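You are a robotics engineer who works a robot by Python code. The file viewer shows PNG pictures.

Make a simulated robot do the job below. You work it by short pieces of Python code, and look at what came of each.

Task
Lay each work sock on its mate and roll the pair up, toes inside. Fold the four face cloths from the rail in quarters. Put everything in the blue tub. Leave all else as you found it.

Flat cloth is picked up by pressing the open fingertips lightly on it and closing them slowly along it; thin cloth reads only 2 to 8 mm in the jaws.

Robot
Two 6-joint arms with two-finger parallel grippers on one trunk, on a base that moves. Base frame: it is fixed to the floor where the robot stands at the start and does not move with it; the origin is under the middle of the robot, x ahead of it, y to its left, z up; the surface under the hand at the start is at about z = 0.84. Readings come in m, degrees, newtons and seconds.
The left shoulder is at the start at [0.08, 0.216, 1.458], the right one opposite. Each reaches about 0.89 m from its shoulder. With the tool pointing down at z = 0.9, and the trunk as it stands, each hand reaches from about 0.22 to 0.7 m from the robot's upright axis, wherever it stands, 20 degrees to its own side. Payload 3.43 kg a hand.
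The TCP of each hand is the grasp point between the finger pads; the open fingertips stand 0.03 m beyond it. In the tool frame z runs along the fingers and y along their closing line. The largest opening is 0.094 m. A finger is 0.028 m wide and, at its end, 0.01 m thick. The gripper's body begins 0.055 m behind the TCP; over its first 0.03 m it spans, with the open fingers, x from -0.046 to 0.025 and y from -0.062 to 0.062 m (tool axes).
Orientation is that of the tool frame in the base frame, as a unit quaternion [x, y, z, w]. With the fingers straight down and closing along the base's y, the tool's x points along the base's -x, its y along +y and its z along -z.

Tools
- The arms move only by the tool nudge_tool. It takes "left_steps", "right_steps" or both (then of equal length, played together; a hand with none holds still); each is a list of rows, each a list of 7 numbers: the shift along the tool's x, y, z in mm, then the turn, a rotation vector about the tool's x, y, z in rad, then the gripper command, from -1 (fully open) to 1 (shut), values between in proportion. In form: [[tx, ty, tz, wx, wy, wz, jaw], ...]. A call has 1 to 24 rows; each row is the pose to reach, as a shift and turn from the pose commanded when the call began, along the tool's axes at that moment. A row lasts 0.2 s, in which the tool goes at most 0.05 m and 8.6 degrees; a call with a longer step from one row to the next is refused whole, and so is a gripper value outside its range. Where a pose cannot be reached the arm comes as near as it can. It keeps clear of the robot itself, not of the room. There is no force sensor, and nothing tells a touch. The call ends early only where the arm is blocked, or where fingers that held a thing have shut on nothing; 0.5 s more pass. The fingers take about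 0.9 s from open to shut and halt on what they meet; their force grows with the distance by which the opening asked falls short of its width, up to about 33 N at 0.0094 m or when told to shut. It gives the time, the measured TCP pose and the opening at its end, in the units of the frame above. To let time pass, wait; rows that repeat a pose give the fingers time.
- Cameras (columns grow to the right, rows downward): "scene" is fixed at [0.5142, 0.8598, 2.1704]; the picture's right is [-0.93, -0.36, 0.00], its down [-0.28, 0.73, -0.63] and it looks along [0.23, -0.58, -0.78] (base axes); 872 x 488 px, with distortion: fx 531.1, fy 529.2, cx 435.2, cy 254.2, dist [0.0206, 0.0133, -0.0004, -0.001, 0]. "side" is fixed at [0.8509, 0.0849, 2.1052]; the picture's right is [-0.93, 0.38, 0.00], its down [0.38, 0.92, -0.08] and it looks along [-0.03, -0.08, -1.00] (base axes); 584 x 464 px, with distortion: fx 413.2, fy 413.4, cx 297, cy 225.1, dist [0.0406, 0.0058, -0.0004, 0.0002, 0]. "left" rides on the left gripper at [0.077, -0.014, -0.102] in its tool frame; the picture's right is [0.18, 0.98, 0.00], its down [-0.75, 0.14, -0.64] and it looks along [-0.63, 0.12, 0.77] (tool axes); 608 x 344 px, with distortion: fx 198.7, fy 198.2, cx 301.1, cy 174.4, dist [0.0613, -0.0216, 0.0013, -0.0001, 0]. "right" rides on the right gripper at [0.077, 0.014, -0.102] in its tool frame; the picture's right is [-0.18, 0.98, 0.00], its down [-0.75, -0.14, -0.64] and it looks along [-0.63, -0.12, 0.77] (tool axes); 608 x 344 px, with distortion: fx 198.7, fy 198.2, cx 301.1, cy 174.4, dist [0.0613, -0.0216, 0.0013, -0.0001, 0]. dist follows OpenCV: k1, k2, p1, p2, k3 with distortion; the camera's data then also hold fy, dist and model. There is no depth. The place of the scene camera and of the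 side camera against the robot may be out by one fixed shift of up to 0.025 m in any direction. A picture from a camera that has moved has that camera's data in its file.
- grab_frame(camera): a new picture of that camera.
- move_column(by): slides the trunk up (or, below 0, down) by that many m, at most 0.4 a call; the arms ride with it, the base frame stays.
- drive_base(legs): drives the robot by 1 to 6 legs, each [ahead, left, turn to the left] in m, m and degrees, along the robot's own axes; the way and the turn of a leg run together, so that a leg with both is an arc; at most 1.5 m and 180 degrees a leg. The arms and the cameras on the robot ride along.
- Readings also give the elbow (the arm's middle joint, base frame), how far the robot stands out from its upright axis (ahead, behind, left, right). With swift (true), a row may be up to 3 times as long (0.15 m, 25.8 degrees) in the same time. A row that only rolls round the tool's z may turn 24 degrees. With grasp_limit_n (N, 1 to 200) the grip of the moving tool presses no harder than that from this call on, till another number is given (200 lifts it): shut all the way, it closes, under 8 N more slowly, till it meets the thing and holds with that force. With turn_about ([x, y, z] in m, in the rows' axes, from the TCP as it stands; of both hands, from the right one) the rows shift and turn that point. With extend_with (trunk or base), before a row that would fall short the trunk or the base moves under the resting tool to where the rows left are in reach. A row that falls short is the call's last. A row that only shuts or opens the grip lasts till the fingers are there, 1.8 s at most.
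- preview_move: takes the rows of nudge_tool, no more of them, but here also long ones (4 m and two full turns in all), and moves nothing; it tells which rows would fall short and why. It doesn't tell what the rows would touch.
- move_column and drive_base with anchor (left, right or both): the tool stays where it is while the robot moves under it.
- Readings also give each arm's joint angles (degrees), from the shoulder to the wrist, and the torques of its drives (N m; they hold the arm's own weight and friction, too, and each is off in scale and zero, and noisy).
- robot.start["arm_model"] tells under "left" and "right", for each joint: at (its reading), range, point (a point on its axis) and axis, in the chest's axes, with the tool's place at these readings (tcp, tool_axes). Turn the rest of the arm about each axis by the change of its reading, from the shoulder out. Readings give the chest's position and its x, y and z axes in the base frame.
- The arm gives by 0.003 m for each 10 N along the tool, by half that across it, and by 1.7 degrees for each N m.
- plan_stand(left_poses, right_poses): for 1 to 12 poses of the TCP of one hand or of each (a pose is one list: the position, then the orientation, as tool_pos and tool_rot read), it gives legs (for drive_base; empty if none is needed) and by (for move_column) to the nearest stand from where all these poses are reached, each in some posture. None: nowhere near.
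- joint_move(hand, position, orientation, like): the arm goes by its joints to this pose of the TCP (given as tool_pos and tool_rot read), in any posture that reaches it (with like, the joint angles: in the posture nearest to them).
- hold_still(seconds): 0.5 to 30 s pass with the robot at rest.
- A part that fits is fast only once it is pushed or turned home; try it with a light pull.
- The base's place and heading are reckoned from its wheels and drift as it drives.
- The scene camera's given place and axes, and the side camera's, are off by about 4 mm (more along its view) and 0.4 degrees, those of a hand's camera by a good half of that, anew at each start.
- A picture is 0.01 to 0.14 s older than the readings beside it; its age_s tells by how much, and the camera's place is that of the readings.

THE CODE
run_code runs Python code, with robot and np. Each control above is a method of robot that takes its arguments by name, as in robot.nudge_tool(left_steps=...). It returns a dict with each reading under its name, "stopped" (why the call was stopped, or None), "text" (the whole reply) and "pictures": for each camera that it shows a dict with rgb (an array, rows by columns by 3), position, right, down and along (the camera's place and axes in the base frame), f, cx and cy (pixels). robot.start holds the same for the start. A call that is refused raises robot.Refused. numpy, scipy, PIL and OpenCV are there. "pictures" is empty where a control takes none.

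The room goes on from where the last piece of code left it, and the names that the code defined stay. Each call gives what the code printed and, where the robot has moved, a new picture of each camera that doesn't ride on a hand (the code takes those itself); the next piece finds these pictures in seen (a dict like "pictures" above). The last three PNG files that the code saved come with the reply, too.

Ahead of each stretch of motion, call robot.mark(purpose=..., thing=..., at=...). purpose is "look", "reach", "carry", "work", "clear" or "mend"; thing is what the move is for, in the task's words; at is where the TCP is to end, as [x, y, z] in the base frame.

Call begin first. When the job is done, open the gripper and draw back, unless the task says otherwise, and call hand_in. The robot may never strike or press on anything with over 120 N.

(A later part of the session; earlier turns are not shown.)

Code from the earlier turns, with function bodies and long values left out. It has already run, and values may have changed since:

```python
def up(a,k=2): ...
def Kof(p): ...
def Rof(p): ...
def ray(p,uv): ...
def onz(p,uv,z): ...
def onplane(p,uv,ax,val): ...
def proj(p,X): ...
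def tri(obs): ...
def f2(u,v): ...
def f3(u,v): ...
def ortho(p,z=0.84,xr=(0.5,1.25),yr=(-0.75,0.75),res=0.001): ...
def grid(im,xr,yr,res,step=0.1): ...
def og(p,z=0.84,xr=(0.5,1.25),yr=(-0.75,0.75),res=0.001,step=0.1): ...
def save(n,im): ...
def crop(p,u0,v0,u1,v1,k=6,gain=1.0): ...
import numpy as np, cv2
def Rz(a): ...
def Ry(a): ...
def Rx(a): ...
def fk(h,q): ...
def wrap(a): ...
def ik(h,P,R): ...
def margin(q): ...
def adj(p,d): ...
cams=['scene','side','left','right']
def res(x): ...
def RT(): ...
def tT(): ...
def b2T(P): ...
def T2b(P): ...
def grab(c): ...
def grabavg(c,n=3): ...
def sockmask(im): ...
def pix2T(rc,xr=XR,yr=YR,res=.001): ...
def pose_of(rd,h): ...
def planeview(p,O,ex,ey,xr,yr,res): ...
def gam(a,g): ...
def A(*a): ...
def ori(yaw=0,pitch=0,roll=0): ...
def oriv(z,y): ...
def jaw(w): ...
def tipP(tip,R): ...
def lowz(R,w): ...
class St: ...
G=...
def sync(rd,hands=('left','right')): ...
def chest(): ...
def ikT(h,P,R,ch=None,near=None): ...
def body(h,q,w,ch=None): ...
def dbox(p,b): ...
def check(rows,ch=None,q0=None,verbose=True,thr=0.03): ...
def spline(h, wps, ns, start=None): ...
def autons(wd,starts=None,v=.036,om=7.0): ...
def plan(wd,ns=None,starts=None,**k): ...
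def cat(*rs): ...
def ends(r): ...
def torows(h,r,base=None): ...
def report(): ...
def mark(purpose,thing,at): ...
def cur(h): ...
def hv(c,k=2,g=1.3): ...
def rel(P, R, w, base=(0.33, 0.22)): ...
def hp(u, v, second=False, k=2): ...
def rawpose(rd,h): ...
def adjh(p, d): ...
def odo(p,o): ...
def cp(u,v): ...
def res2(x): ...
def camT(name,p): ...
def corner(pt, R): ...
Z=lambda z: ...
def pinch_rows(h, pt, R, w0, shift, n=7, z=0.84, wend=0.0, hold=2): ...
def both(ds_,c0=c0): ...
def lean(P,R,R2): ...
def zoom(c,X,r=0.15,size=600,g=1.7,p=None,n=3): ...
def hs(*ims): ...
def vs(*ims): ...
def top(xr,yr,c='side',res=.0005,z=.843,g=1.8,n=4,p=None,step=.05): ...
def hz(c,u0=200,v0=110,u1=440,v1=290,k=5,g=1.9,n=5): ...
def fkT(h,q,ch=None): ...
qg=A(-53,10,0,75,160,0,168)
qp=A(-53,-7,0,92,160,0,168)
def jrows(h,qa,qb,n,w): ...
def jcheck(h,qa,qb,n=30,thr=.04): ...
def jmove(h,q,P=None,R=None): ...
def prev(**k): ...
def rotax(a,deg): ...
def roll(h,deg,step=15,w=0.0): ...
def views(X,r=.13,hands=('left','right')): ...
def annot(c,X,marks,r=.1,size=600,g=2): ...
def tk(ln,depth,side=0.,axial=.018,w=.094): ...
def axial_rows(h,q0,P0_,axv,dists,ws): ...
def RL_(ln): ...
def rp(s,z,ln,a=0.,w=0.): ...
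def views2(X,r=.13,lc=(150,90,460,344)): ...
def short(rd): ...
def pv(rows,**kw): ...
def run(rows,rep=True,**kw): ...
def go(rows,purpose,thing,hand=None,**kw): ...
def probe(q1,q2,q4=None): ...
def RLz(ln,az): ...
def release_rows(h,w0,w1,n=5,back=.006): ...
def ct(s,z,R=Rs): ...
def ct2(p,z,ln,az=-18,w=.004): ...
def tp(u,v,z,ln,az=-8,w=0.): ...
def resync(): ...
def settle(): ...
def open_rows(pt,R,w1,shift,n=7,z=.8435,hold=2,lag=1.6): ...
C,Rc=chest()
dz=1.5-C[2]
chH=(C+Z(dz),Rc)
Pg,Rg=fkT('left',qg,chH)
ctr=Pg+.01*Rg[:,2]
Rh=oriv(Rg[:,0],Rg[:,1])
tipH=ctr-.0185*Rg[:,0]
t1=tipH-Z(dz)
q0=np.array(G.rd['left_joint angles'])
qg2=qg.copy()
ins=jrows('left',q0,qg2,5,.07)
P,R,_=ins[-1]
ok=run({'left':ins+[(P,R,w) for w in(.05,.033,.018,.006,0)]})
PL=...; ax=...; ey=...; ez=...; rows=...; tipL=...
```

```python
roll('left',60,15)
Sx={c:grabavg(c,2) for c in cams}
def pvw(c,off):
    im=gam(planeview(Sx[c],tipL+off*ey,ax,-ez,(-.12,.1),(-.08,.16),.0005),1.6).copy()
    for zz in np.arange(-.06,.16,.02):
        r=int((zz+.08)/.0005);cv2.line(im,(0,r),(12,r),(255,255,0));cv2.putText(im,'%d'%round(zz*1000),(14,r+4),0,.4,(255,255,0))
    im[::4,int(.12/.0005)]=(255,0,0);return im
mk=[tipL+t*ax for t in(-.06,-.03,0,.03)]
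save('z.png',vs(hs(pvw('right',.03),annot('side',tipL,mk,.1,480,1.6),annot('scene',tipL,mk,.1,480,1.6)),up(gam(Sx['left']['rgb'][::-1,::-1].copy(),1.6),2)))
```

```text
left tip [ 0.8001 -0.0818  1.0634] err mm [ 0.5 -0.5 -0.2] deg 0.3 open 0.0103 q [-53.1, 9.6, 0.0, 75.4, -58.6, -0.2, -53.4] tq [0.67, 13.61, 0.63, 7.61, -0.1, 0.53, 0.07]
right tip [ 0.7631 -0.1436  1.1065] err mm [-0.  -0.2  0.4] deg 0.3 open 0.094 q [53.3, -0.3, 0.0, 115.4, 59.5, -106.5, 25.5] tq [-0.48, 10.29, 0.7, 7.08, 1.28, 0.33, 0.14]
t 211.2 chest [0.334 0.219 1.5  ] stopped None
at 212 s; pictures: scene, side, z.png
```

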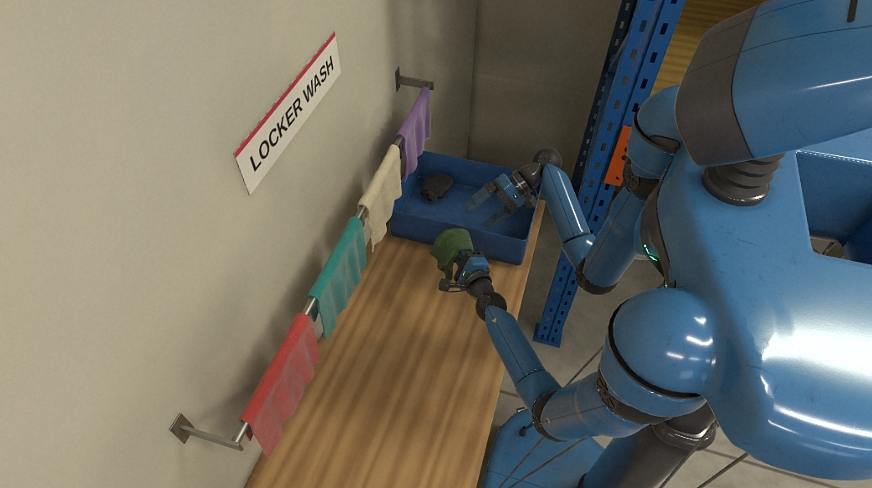

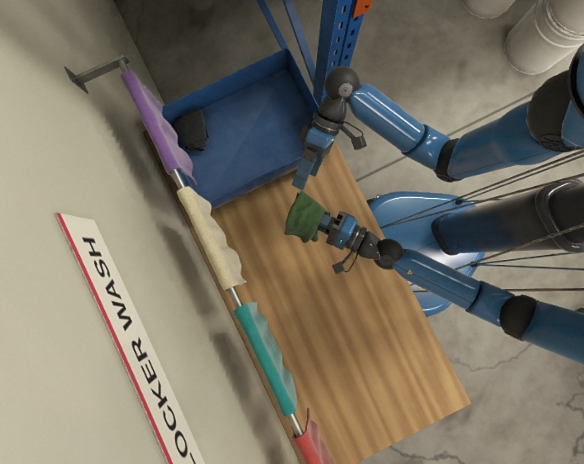

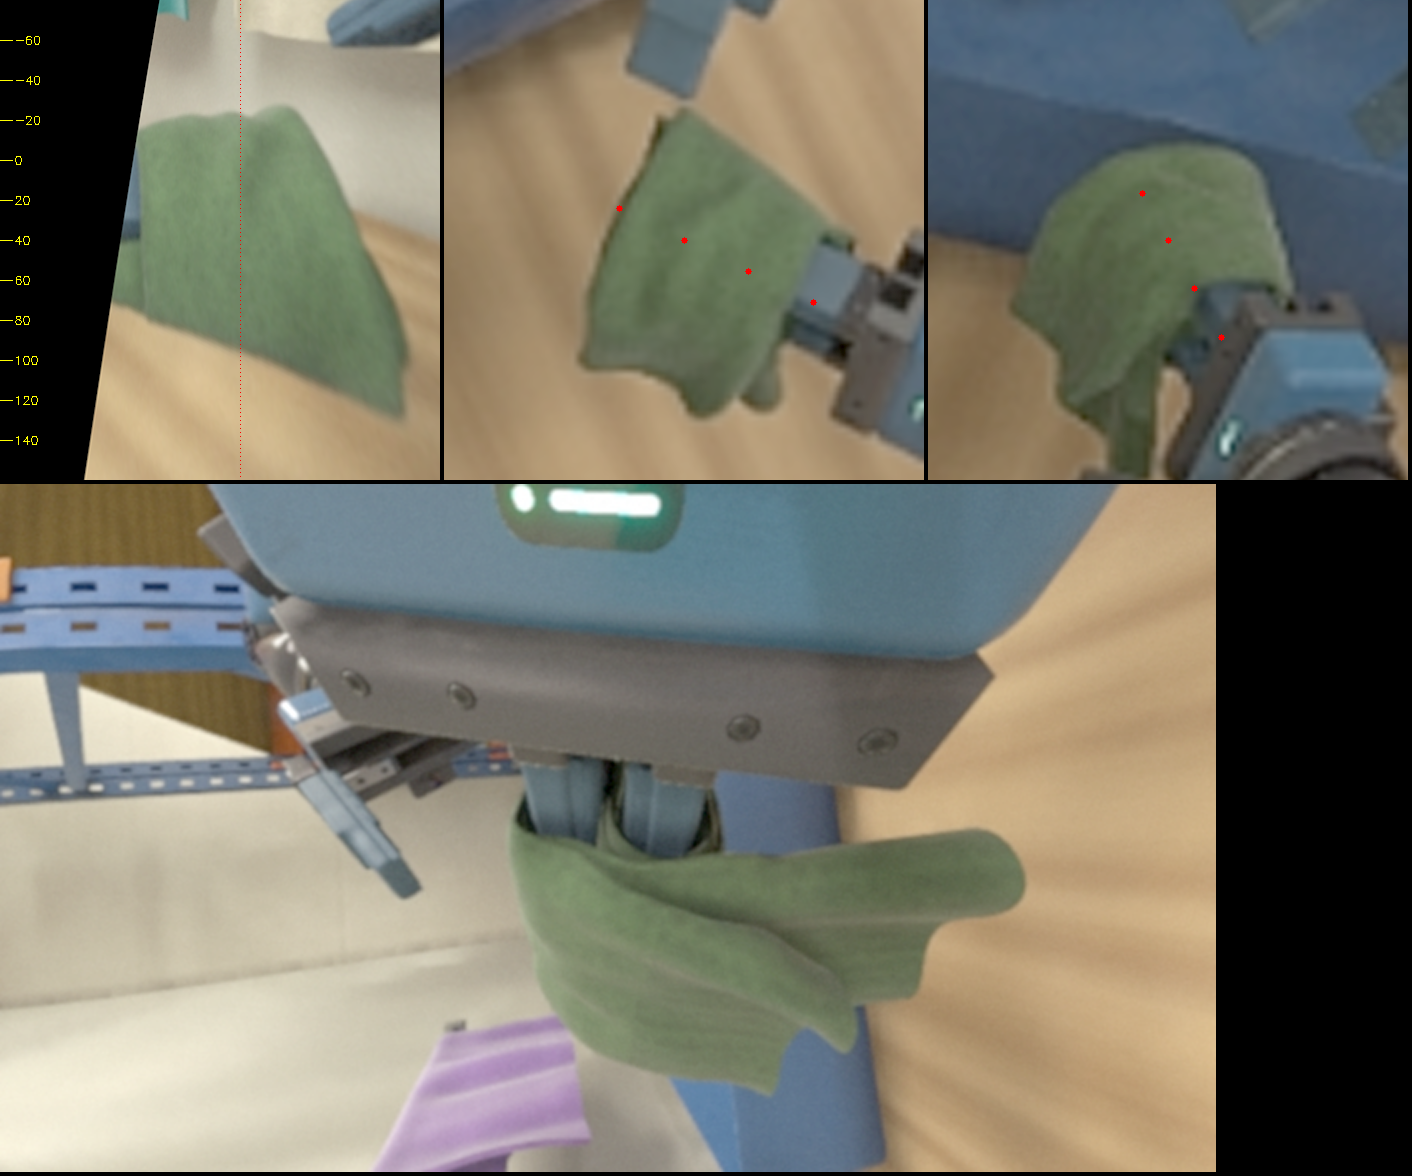

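```python
roll('left',42,14)
Sx={c:grabavg(c,2) for c in cams}
save('z.png',vs(hs(pvw('right',.0),annot('side',tipL,mk,.1,480,1.6),annot('scene',tipL,mk,.1,480,1.6)),up(gam(Sx['left']['rgb'][::-1,::-1].copy(),1.6),2)[200:]))
```

```text
left tip [ 0.7997 -0.0818  1.0639] err mm [ 0.1 -0.5  0.2] deg 0.2 open 0.0103 q [-53.1, 9.6, 0.0, 75.5, -79.3, 0.0, -74.7] tq [1.27, 12.9, 0.52, 7.8, -0.25, 0.09, -0.02]
right tip [ 0.7631 -0.1436  1.1065] err mm [-0.  -0.2  0.4] deg 0.3 open 0.094 q [53.3, -0.3, 0.0, 115.4, 59.5, -106.5, 25.5] tq [-0.36, 10.16, 0.68, 7.42, 1.26, 0.33, 0.07]
t 212.7 chest [0.334 0.219 1.5  ] stopped None
at 213 s; pictures: scene, side, z.png
```

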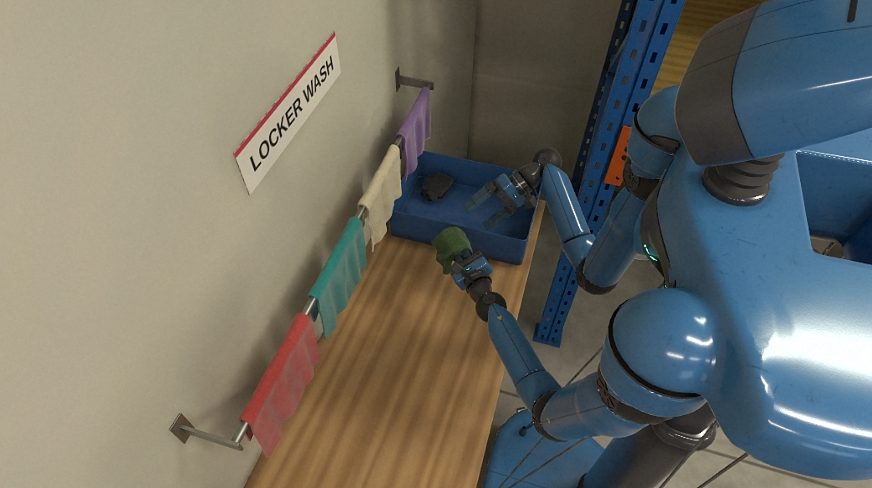

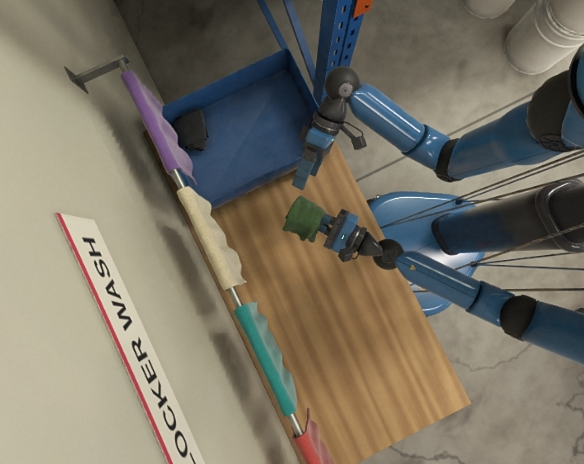

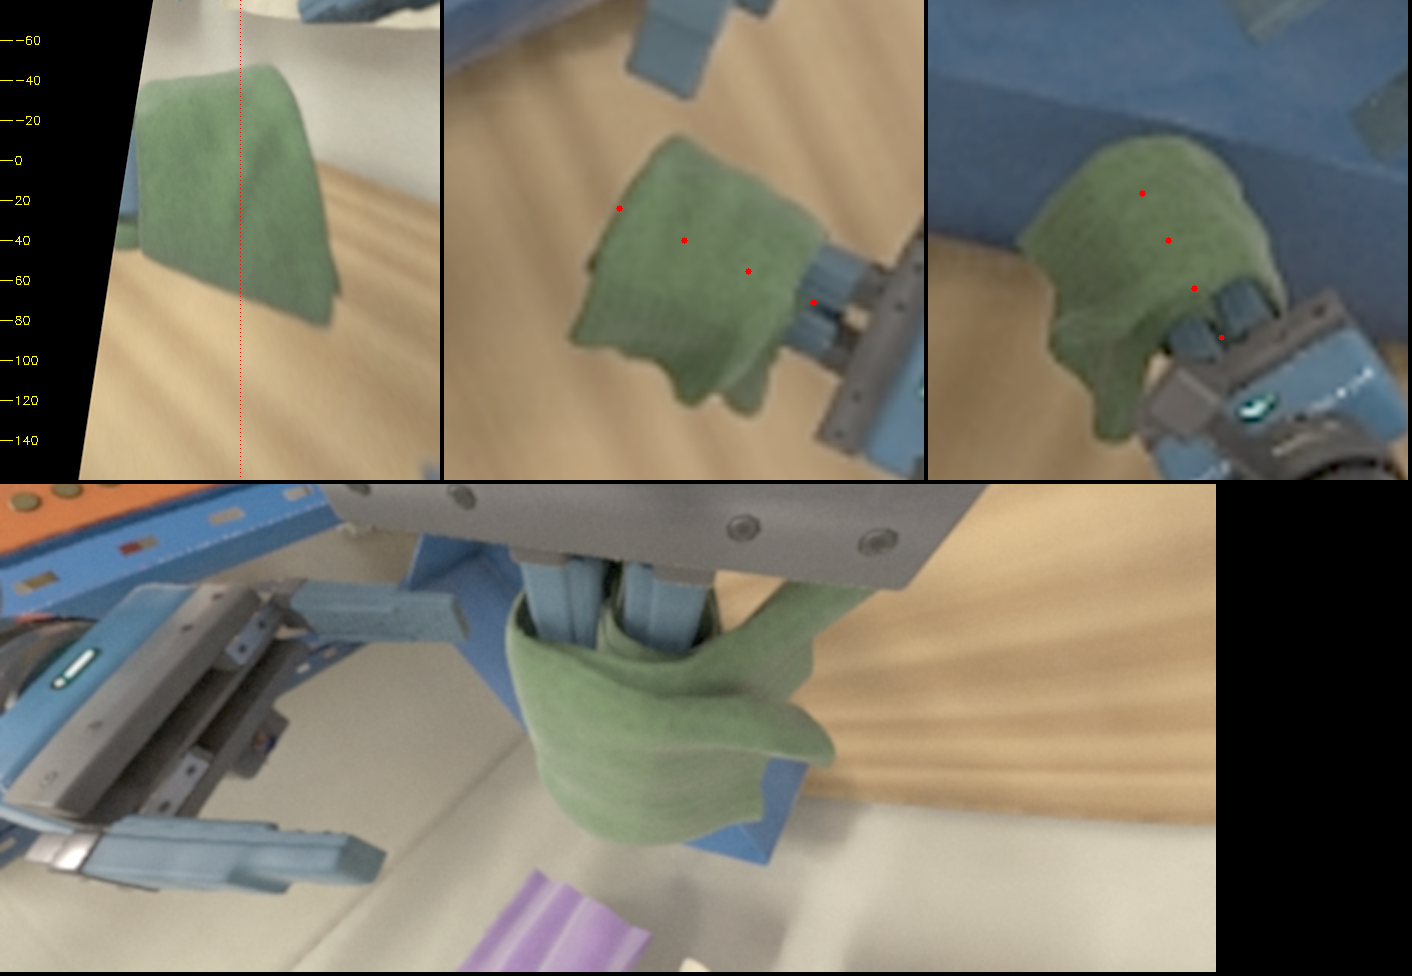

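```python
rows=plan({'right':[tk(42,-.055,.002,.02),tk(34,-.022,.003),tk(26,.012,.003),tk(18,.04,.003)]},[3,2,2,2])
if go(rows,'reach','rolled green pair'):
    views2(tipL,.11,lc=(100,60,480,344))
```

```text
rows 9 | close: []
  right min margin 5 at row 3 [38.0, 4.0, 0.0, 119.0, 41.0, -110.0, 36.0] end [22.0, 8.0, 0.0, 107.0, 19.0, -109.0, 39.0] max dq 5
left tip [ 0.7999 -0.0819  1.0636] err mm [ 0.4 -0.6 -0.1] deg 0.5 open 0.0103 q [-53.0, 9.6, 0.0, 75.4, -79.1, 0.0, -74.6] tq [0.76, 13.26, 1.03, 7.56, -0.21, 0.07, 0.02]
right tip [ 0.8204 -0.0843  1.0256] err mm [-0.1 -0.6  0.4] deg 0.2 open 0.094 q [22.0, 7.9, 0.0, 107.4, 19.2, -108.9, 39.0] tq [0.18, 13.47, 0.55, 7.93, 0.64, 0.18, 0.08]
t 215.7 chest [0.334 0.218 1.5  ] stopped None
at 216 s; pictures: scene, side, z.png
```

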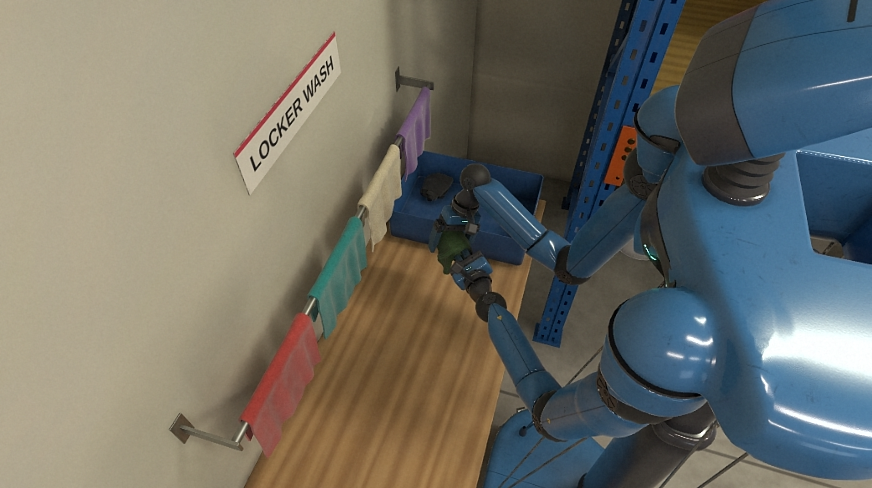

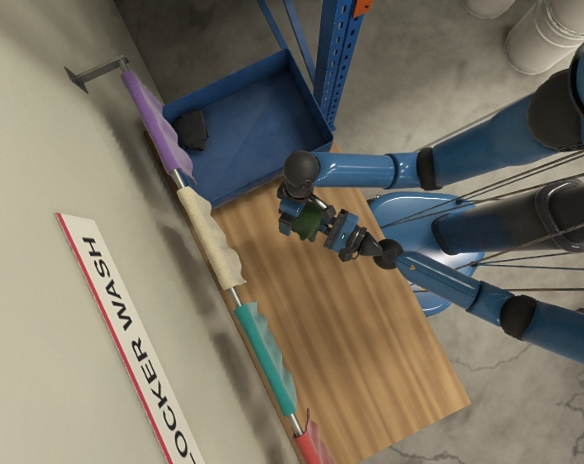

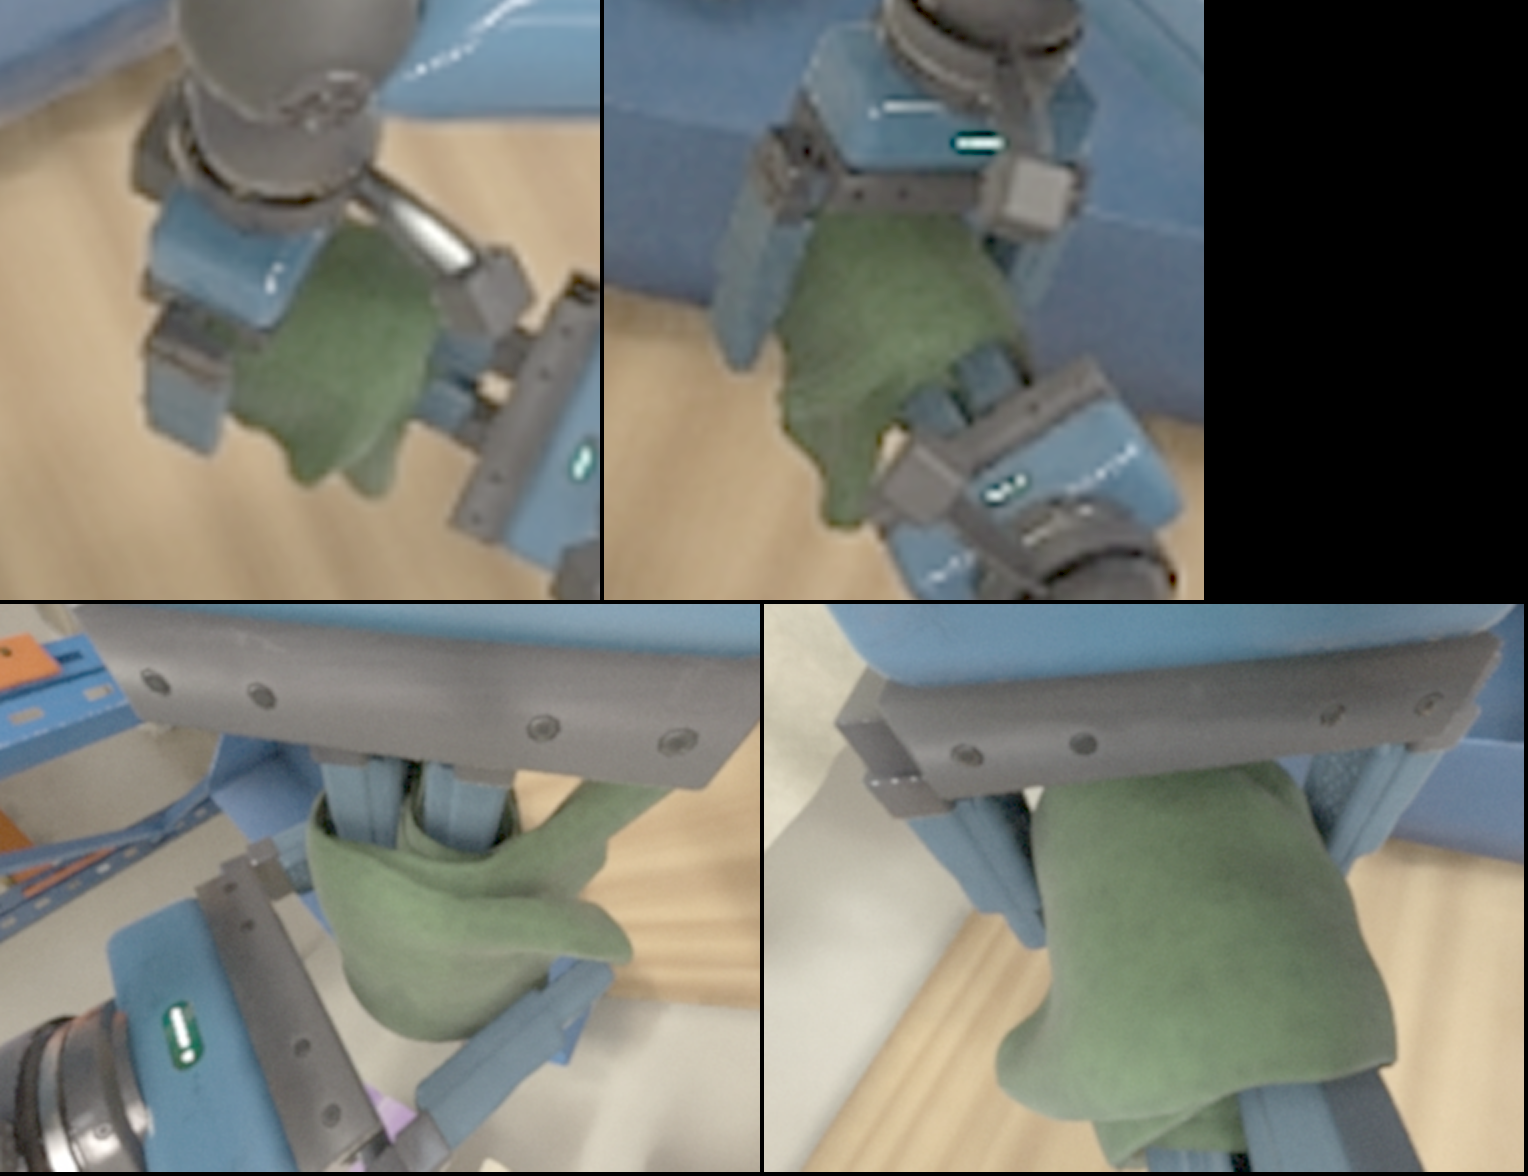

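```python
r={'right':[tk(18,.04,.003-.002*i/6,w=.094-.0145*i) for i in range(1,7)]+[tk(18,.04,.001,w=0.)]*2}
mark('reach','rolled green pair',r['right'][-1][0])
if run(r,grasp_limit_n=18) and .008<G.rd['right_opening']<.04:
    q0=np.array(G.rd['left_joint angles']);q0[5]=0
    ds_=[0,0,-.002,-.007,-.015,-.025,-.037,-.051,-.067,-.085,-.105]
    out,qe=axial_rows('left',q0,cur('left')[0],ax,ds_,[.017]*len(ds_))
    mark('clear','rolled green pair',out[-1][0]);run({'left':out})
    views2(tipL,.11,lc=(100,60,480,344))
```

```text
left tip [ 0.7983 -0.0785  1.0628] err mm [-1.3  2.7 -0.9] deg 0.2 open 0.0103 q [-53.1, 9.0, 0.0, 76.0, -79.2, -0.2, -74.7] tq [-0.42, 16.42, 1.07, 7.24, -0.1, 0.39, 0.06]
right tip [ 0.8205 -0.0878  1.0244] err mm [ 1.6 -2.8 -0.2] deg 0.1 open 0.0217 q [22.3, 8.1, 0.0, 107.0, 18.9, -108.8, 38.6] tq [-3.12, 11.12, 0.46, 7.46, 2.67, -1.5, 0.16]
t 225.6 chest [0.334 0.219 1.5  ] stopped None
left tip [0.7367 0.0018 1.0745] err mm [-0.3 -0.7  0.4] deg 0.3 open 0.0166 q [-53.4, -7.5, 0.0, 95.1, -75.4, -0.8, -78.4] tq [0.99, 8.09, 0.59, 7.17, -0.11, 0.12, 0.13]
right tip [ 0.8187 -0.0849  1.0249] err mm [-0.3  0.2  0.3] deg 0.2 open 0.0112 q [22.1, 7.6, 0.0, 107.6, 19.0, -108.7, 38.8] tq [-0.06, 13.33, 0.83, 7.44, 0.41, 0.19, 0.04]
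t 229.1 chest [0.333 0.219 1.5  ] stopped None
at 229 s; pictures: scene, side, z.png
```

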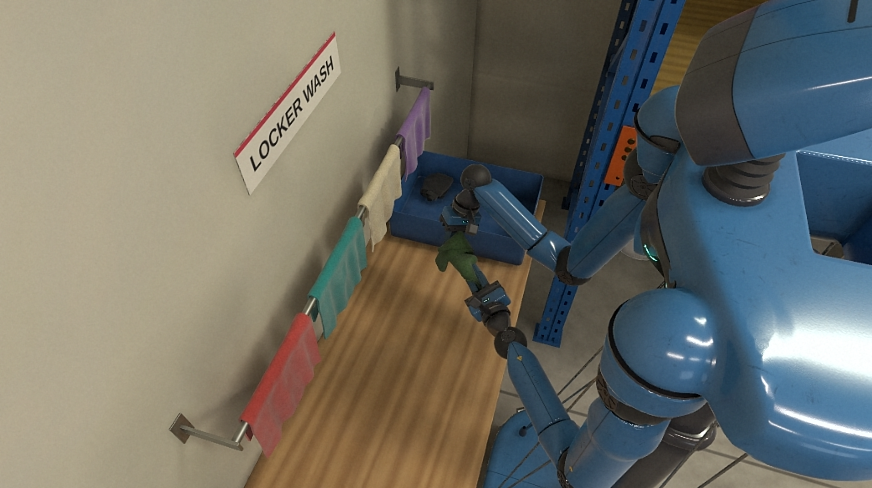

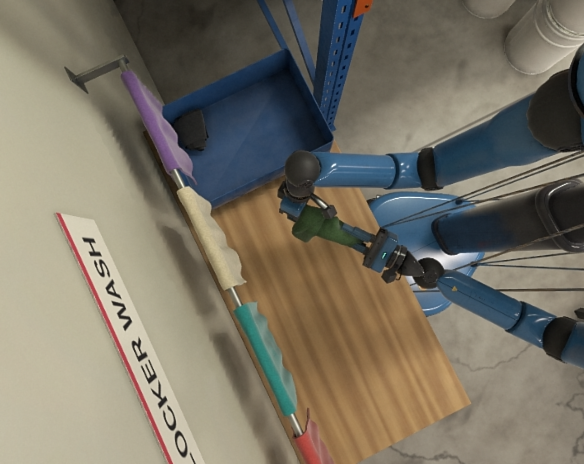

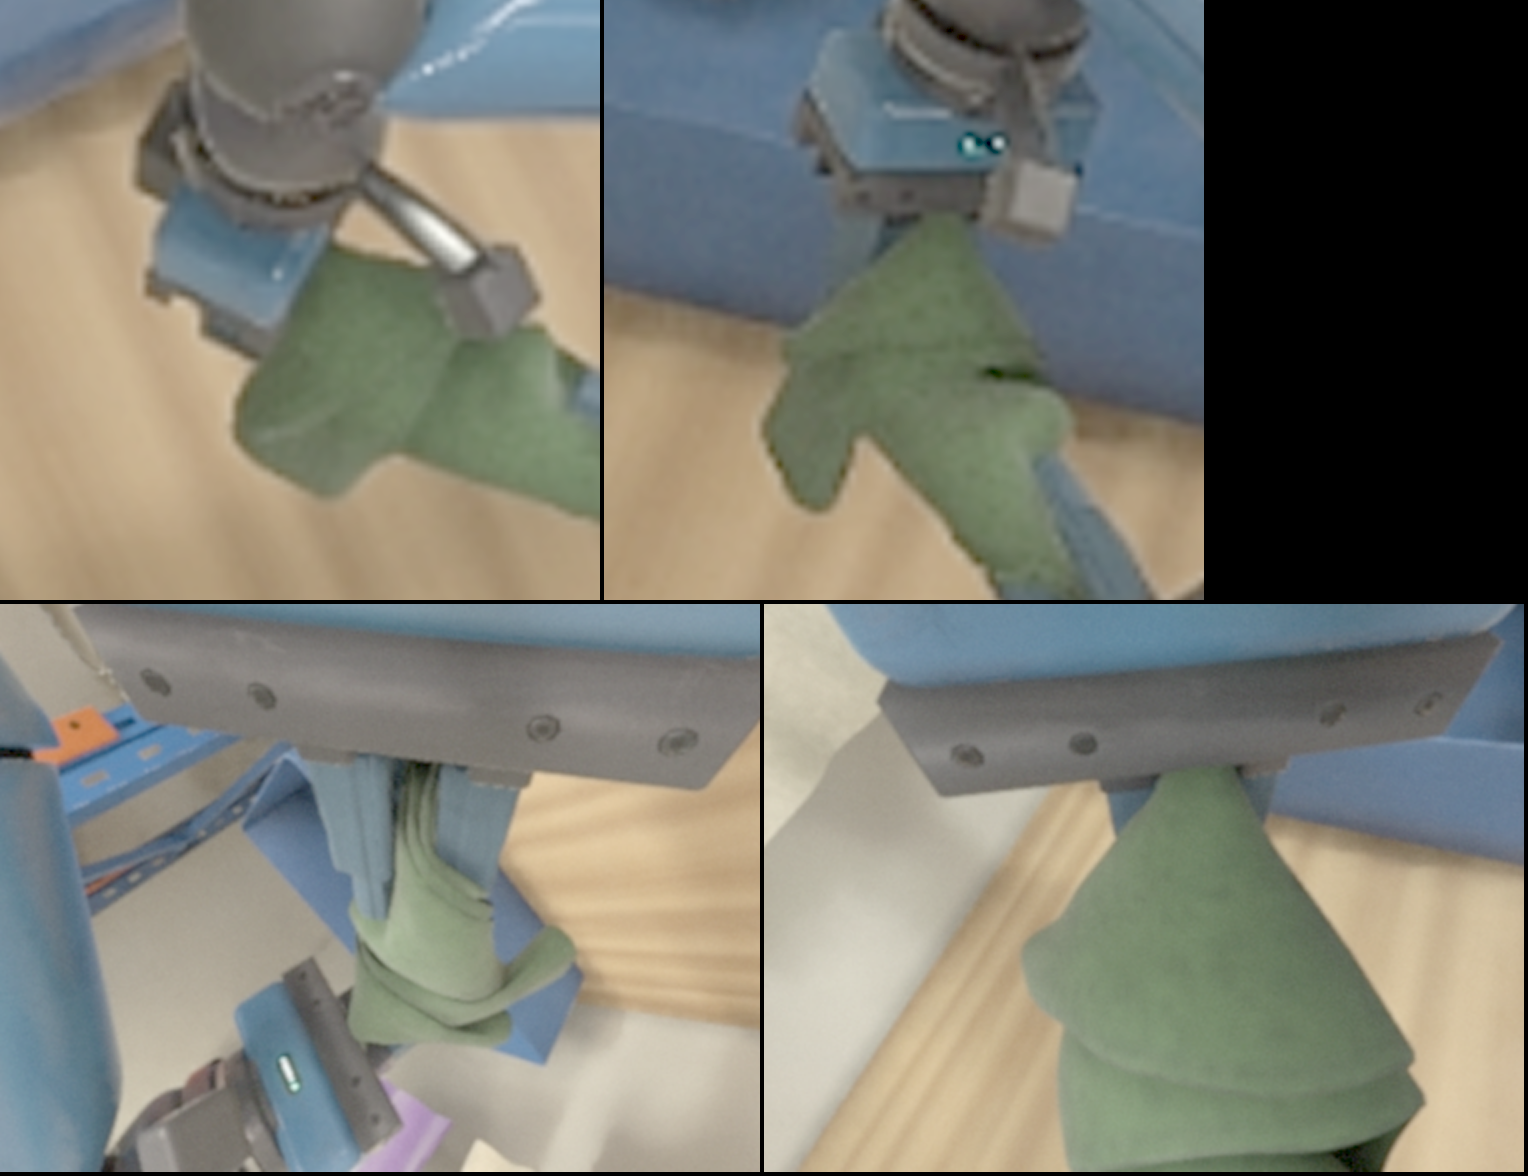

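```python
Pl,Rl1,_=cur('left')
mark('mend','green pair: roll it up again',PL)
run({'left':[(Pl,Rl1,0.)]*2},grasp_limit_n=200)
if G.rd['left_opening']>.005:
    q0=np.array(G.rd['left_joint angles']);q0[5]=0
    rr=plan({'right':[tk(18,.04,.001,w=.05),tk(20,.035,.001,.024,.094),tk(36,-.025,.002,.026,.094),tk(56,-.08,0,.024,.094)]},[2,2,3,4])
    out,qe=axial_rows('left',q0,Pl,ax,[0,0,0,0,0,.008,.022,.042,.066,.09,.105],[0.]*11)
    rr['left']=out
    if go(rr,'mend','green pair: roll it up again','left'):
        views2(tipL-Z(.03),.12,lc=(100,60,480,344))
```

```text
left tip [0.7375 0.0014 1.0746] err mm [ 0.4 -1.1  0.5] deg 0.4 open 0.0105 q [-53.4, -7.5, 0.0, 95.0, -75.2, -0.7, -78.6] tq [0.82, 8.19, 0.33, 7.3, -0.14, 0.06, 0.08]
right tip [ 0.8188 -0.0851  1.0248] err mm [-0.2 -0.1  0.2] deg 0.2 open 0.0112 q [22.1, 7.6, 0.0, 107.6, 19.0, -108.7, 38.8] tq [0.05, 13.67, 0.63, 7.65, 0.46, 0.17, 0.05]
t 230.3 chest [0.333 0.219 1.5  ] stopped None
rows 11 | close: []
  right min margin 6 at row 0 [22.0, 8.0, 0.0, 107.0, 19.0, -109.0, 39.0] end [53.0, -0.0, 0.0, 115.0, 60.0, -106.0, 25.0] max dq 6
  left min margin 52 at row 0 [-53.0, -8.0, 0.0, 95.0, -60.0, -0.0, -88.0] end [-53.0, 10.0, 0.0, 76.0, -56.0, -0.0, -89.0] max dq 5
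left tip [ 0.8008 -0.0816  1.0642] err mm [ 1.  -0.5  0.5] deg 0.5 open 0.0105 q [-53.2, 9.6, 0.0, 75.5, -77.5, -0.6, -76.1] tq [0.45, 12.61, 0.69, 7.77, -0.03, -0.08, 0.11]
right tip [ 0.7632 -0.1436  1.1065] err mm [ 0.1 -0.3  0.3] deg 0.3 open 0.094 q [53.3, -0.4, 0.0, 115.3, 59.9, -106.4, 25.1] tq [-0.8, 10.53, 0.81, 7.5, 1.22, 0.37, 0.11]
t 233.4 chest [0.333 0.218 1.5  ] stopped None
at 234 s; pictures: scene, side, z.png
```

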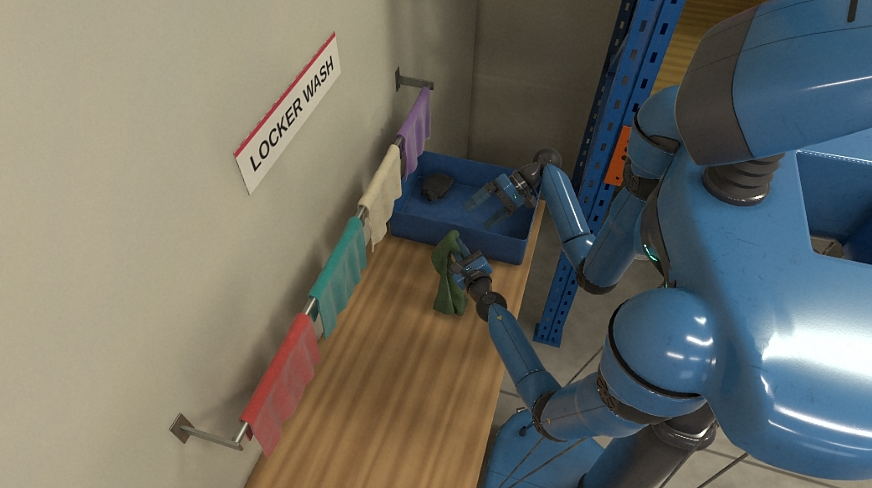

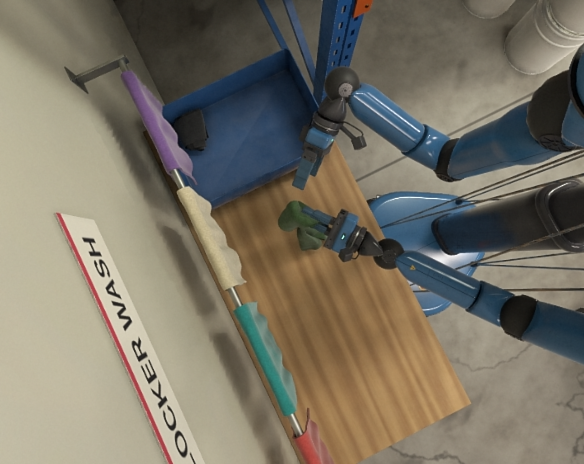

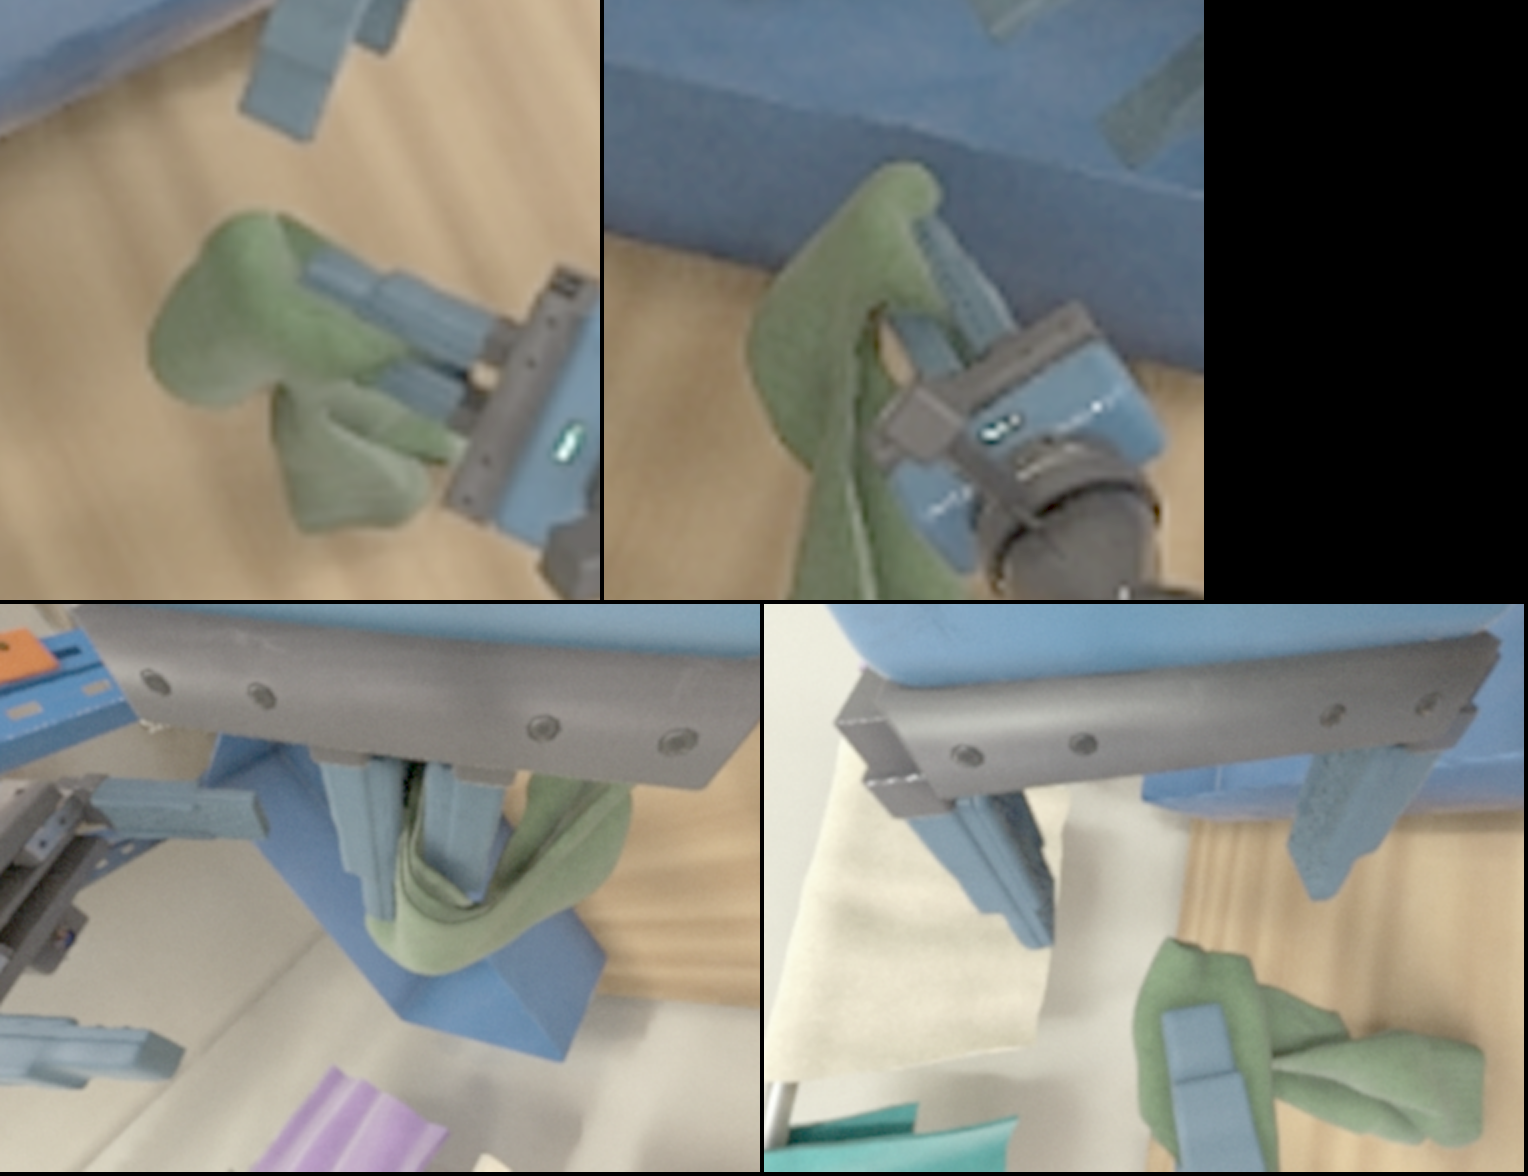

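```python
import inspect
print(G.w, G.cmd)
report()
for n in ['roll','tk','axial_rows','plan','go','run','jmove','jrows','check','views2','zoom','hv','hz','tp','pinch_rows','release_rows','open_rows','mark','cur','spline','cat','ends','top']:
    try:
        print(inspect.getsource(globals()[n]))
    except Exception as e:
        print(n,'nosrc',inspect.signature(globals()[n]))
```

```text
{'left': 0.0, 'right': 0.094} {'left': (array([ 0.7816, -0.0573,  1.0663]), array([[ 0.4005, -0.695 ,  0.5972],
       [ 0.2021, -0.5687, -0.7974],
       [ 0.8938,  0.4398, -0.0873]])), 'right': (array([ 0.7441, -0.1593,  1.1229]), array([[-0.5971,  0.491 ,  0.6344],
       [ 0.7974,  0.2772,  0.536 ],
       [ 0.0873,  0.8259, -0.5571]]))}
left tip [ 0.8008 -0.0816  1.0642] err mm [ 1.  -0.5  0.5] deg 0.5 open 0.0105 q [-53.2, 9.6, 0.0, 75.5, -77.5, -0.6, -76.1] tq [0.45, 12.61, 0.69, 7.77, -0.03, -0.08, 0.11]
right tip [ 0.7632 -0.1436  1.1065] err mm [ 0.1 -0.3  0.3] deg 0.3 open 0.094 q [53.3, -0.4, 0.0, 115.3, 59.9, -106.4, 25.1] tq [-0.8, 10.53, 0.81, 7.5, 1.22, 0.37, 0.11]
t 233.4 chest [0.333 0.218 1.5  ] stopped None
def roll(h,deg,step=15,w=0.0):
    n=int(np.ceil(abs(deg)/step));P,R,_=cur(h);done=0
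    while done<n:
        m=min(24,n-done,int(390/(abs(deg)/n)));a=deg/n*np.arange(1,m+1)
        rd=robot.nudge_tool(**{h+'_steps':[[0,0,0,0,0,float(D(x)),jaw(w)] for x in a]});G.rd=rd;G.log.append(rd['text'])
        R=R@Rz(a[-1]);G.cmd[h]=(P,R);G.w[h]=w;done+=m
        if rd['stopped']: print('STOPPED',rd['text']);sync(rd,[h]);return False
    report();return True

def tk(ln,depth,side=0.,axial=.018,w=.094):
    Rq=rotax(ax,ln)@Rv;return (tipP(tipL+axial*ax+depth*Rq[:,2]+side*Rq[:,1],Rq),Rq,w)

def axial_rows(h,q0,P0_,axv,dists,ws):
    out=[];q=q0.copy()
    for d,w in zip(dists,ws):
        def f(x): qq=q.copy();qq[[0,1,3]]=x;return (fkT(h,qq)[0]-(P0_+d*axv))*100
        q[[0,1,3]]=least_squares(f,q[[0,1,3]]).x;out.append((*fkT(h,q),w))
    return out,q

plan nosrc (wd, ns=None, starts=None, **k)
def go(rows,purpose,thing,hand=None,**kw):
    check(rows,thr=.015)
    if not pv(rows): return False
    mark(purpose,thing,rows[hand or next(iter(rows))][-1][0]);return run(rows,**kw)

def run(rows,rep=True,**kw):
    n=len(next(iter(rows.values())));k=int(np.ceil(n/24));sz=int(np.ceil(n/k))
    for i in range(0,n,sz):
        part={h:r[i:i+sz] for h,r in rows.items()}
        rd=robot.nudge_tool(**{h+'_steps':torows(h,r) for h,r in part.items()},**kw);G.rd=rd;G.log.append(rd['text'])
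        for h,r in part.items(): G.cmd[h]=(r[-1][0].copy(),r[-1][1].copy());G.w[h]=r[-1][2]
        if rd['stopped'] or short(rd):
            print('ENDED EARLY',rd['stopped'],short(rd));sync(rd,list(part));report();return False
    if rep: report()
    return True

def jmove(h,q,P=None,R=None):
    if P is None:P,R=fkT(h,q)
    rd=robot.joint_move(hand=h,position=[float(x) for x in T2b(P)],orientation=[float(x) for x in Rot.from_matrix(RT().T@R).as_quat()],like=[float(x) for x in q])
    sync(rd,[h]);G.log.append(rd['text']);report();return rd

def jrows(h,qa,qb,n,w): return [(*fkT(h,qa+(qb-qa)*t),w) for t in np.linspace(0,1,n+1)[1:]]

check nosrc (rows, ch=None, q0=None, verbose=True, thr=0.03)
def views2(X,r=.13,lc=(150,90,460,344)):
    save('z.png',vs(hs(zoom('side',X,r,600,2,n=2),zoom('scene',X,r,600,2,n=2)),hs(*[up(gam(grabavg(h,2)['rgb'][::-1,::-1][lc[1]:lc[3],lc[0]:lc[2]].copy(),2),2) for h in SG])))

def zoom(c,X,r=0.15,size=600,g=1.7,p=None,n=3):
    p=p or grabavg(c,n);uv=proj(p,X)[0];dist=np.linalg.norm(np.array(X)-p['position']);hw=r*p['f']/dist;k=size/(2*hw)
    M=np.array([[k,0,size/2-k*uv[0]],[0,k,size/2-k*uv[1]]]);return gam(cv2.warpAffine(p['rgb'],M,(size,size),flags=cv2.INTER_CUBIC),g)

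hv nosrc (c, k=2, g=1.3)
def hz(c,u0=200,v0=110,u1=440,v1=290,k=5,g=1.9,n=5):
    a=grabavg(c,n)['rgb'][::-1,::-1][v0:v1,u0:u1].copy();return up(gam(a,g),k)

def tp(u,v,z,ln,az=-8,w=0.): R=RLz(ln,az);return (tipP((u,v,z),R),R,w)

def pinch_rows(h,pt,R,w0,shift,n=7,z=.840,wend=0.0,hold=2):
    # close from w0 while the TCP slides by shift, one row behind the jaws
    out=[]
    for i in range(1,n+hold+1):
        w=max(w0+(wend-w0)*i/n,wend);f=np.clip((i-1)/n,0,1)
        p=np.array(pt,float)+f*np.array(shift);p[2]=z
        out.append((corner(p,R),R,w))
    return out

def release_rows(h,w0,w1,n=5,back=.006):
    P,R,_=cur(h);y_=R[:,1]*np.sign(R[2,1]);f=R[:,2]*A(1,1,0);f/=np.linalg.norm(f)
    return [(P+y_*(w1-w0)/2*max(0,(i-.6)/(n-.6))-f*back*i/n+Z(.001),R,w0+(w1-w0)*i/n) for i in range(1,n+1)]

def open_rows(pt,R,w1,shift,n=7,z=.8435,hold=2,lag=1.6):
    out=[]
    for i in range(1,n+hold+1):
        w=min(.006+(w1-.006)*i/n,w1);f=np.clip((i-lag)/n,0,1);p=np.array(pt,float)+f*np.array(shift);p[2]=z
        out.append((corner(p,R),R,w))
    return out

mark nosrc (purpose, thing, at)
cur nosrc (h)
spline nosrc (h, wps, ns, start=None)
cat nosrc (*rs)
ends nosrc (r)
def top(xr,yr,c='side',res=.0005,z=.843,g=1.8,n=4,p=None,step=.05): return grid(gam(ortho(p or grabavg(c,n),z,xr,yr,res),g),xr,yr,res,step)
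at 234 s; pictures: none, as the robot has not moved
```

```python
views2((0.80,-0.085,1.0),r=.17,lc=(130,60,480,344))
save('s.png',hs(up(gam(grabavg('scene',2)['rgb'],1.4),1),up(gam(grabavg('side',2)['rgb'],1.4),1)))
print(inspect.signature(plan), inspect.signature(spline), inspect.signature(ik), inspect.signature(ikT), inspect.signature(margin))
print(robot.start['arm_model'])
```

```text
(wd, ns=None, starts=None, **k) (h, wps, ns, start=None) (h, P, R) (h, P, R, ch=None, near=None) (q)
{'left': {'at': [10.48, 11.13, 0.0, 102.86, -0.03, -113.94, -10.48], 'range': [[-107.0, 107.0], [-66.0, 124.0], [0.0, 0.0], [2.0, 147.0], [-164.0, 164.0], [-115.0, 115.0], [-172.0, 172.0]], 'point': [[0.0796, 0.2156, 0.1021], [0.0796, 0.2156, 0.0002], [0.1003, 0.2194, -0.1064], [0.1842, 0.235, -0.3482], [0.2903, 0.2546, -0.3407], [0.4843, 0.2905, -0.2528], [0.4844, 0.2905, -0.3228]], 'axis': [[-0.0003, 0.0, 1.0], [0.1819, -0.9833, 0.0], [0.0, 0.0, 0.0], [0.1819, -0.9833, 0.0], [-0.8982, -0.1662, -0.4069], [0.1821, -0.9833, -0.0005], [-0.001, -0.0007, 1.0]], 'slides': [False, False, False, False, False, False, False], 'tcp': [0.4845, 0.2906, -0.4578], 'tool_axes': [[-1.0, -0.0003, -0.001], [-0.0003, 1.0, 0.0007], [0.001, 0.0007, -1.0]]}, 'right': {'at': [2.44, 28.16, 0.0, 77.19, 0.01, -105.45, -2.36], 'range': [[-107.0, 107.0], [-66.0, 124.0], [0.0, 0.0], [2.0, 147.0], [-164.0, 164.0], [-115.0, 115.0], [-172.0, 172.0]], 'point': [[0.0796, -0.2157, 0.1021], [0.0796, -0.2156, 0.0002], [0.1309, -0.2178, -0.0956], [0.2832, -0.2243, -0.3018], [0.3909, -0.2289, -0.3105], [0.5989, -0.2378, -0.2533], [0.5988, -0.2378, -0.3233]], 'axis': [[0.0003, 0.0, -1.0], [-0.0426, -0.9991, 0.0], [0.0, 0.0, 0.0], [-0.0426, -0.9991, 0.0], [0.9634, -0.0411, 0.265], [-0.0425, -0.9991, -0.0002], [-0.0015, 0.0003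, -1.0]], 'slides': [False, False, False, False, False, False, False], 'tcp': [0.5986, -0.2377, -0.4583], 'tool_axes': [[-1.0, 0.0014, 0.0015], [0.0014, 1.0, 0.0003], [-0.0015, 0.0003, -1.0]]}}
at 234 s; pictures: z.png, s.png
```

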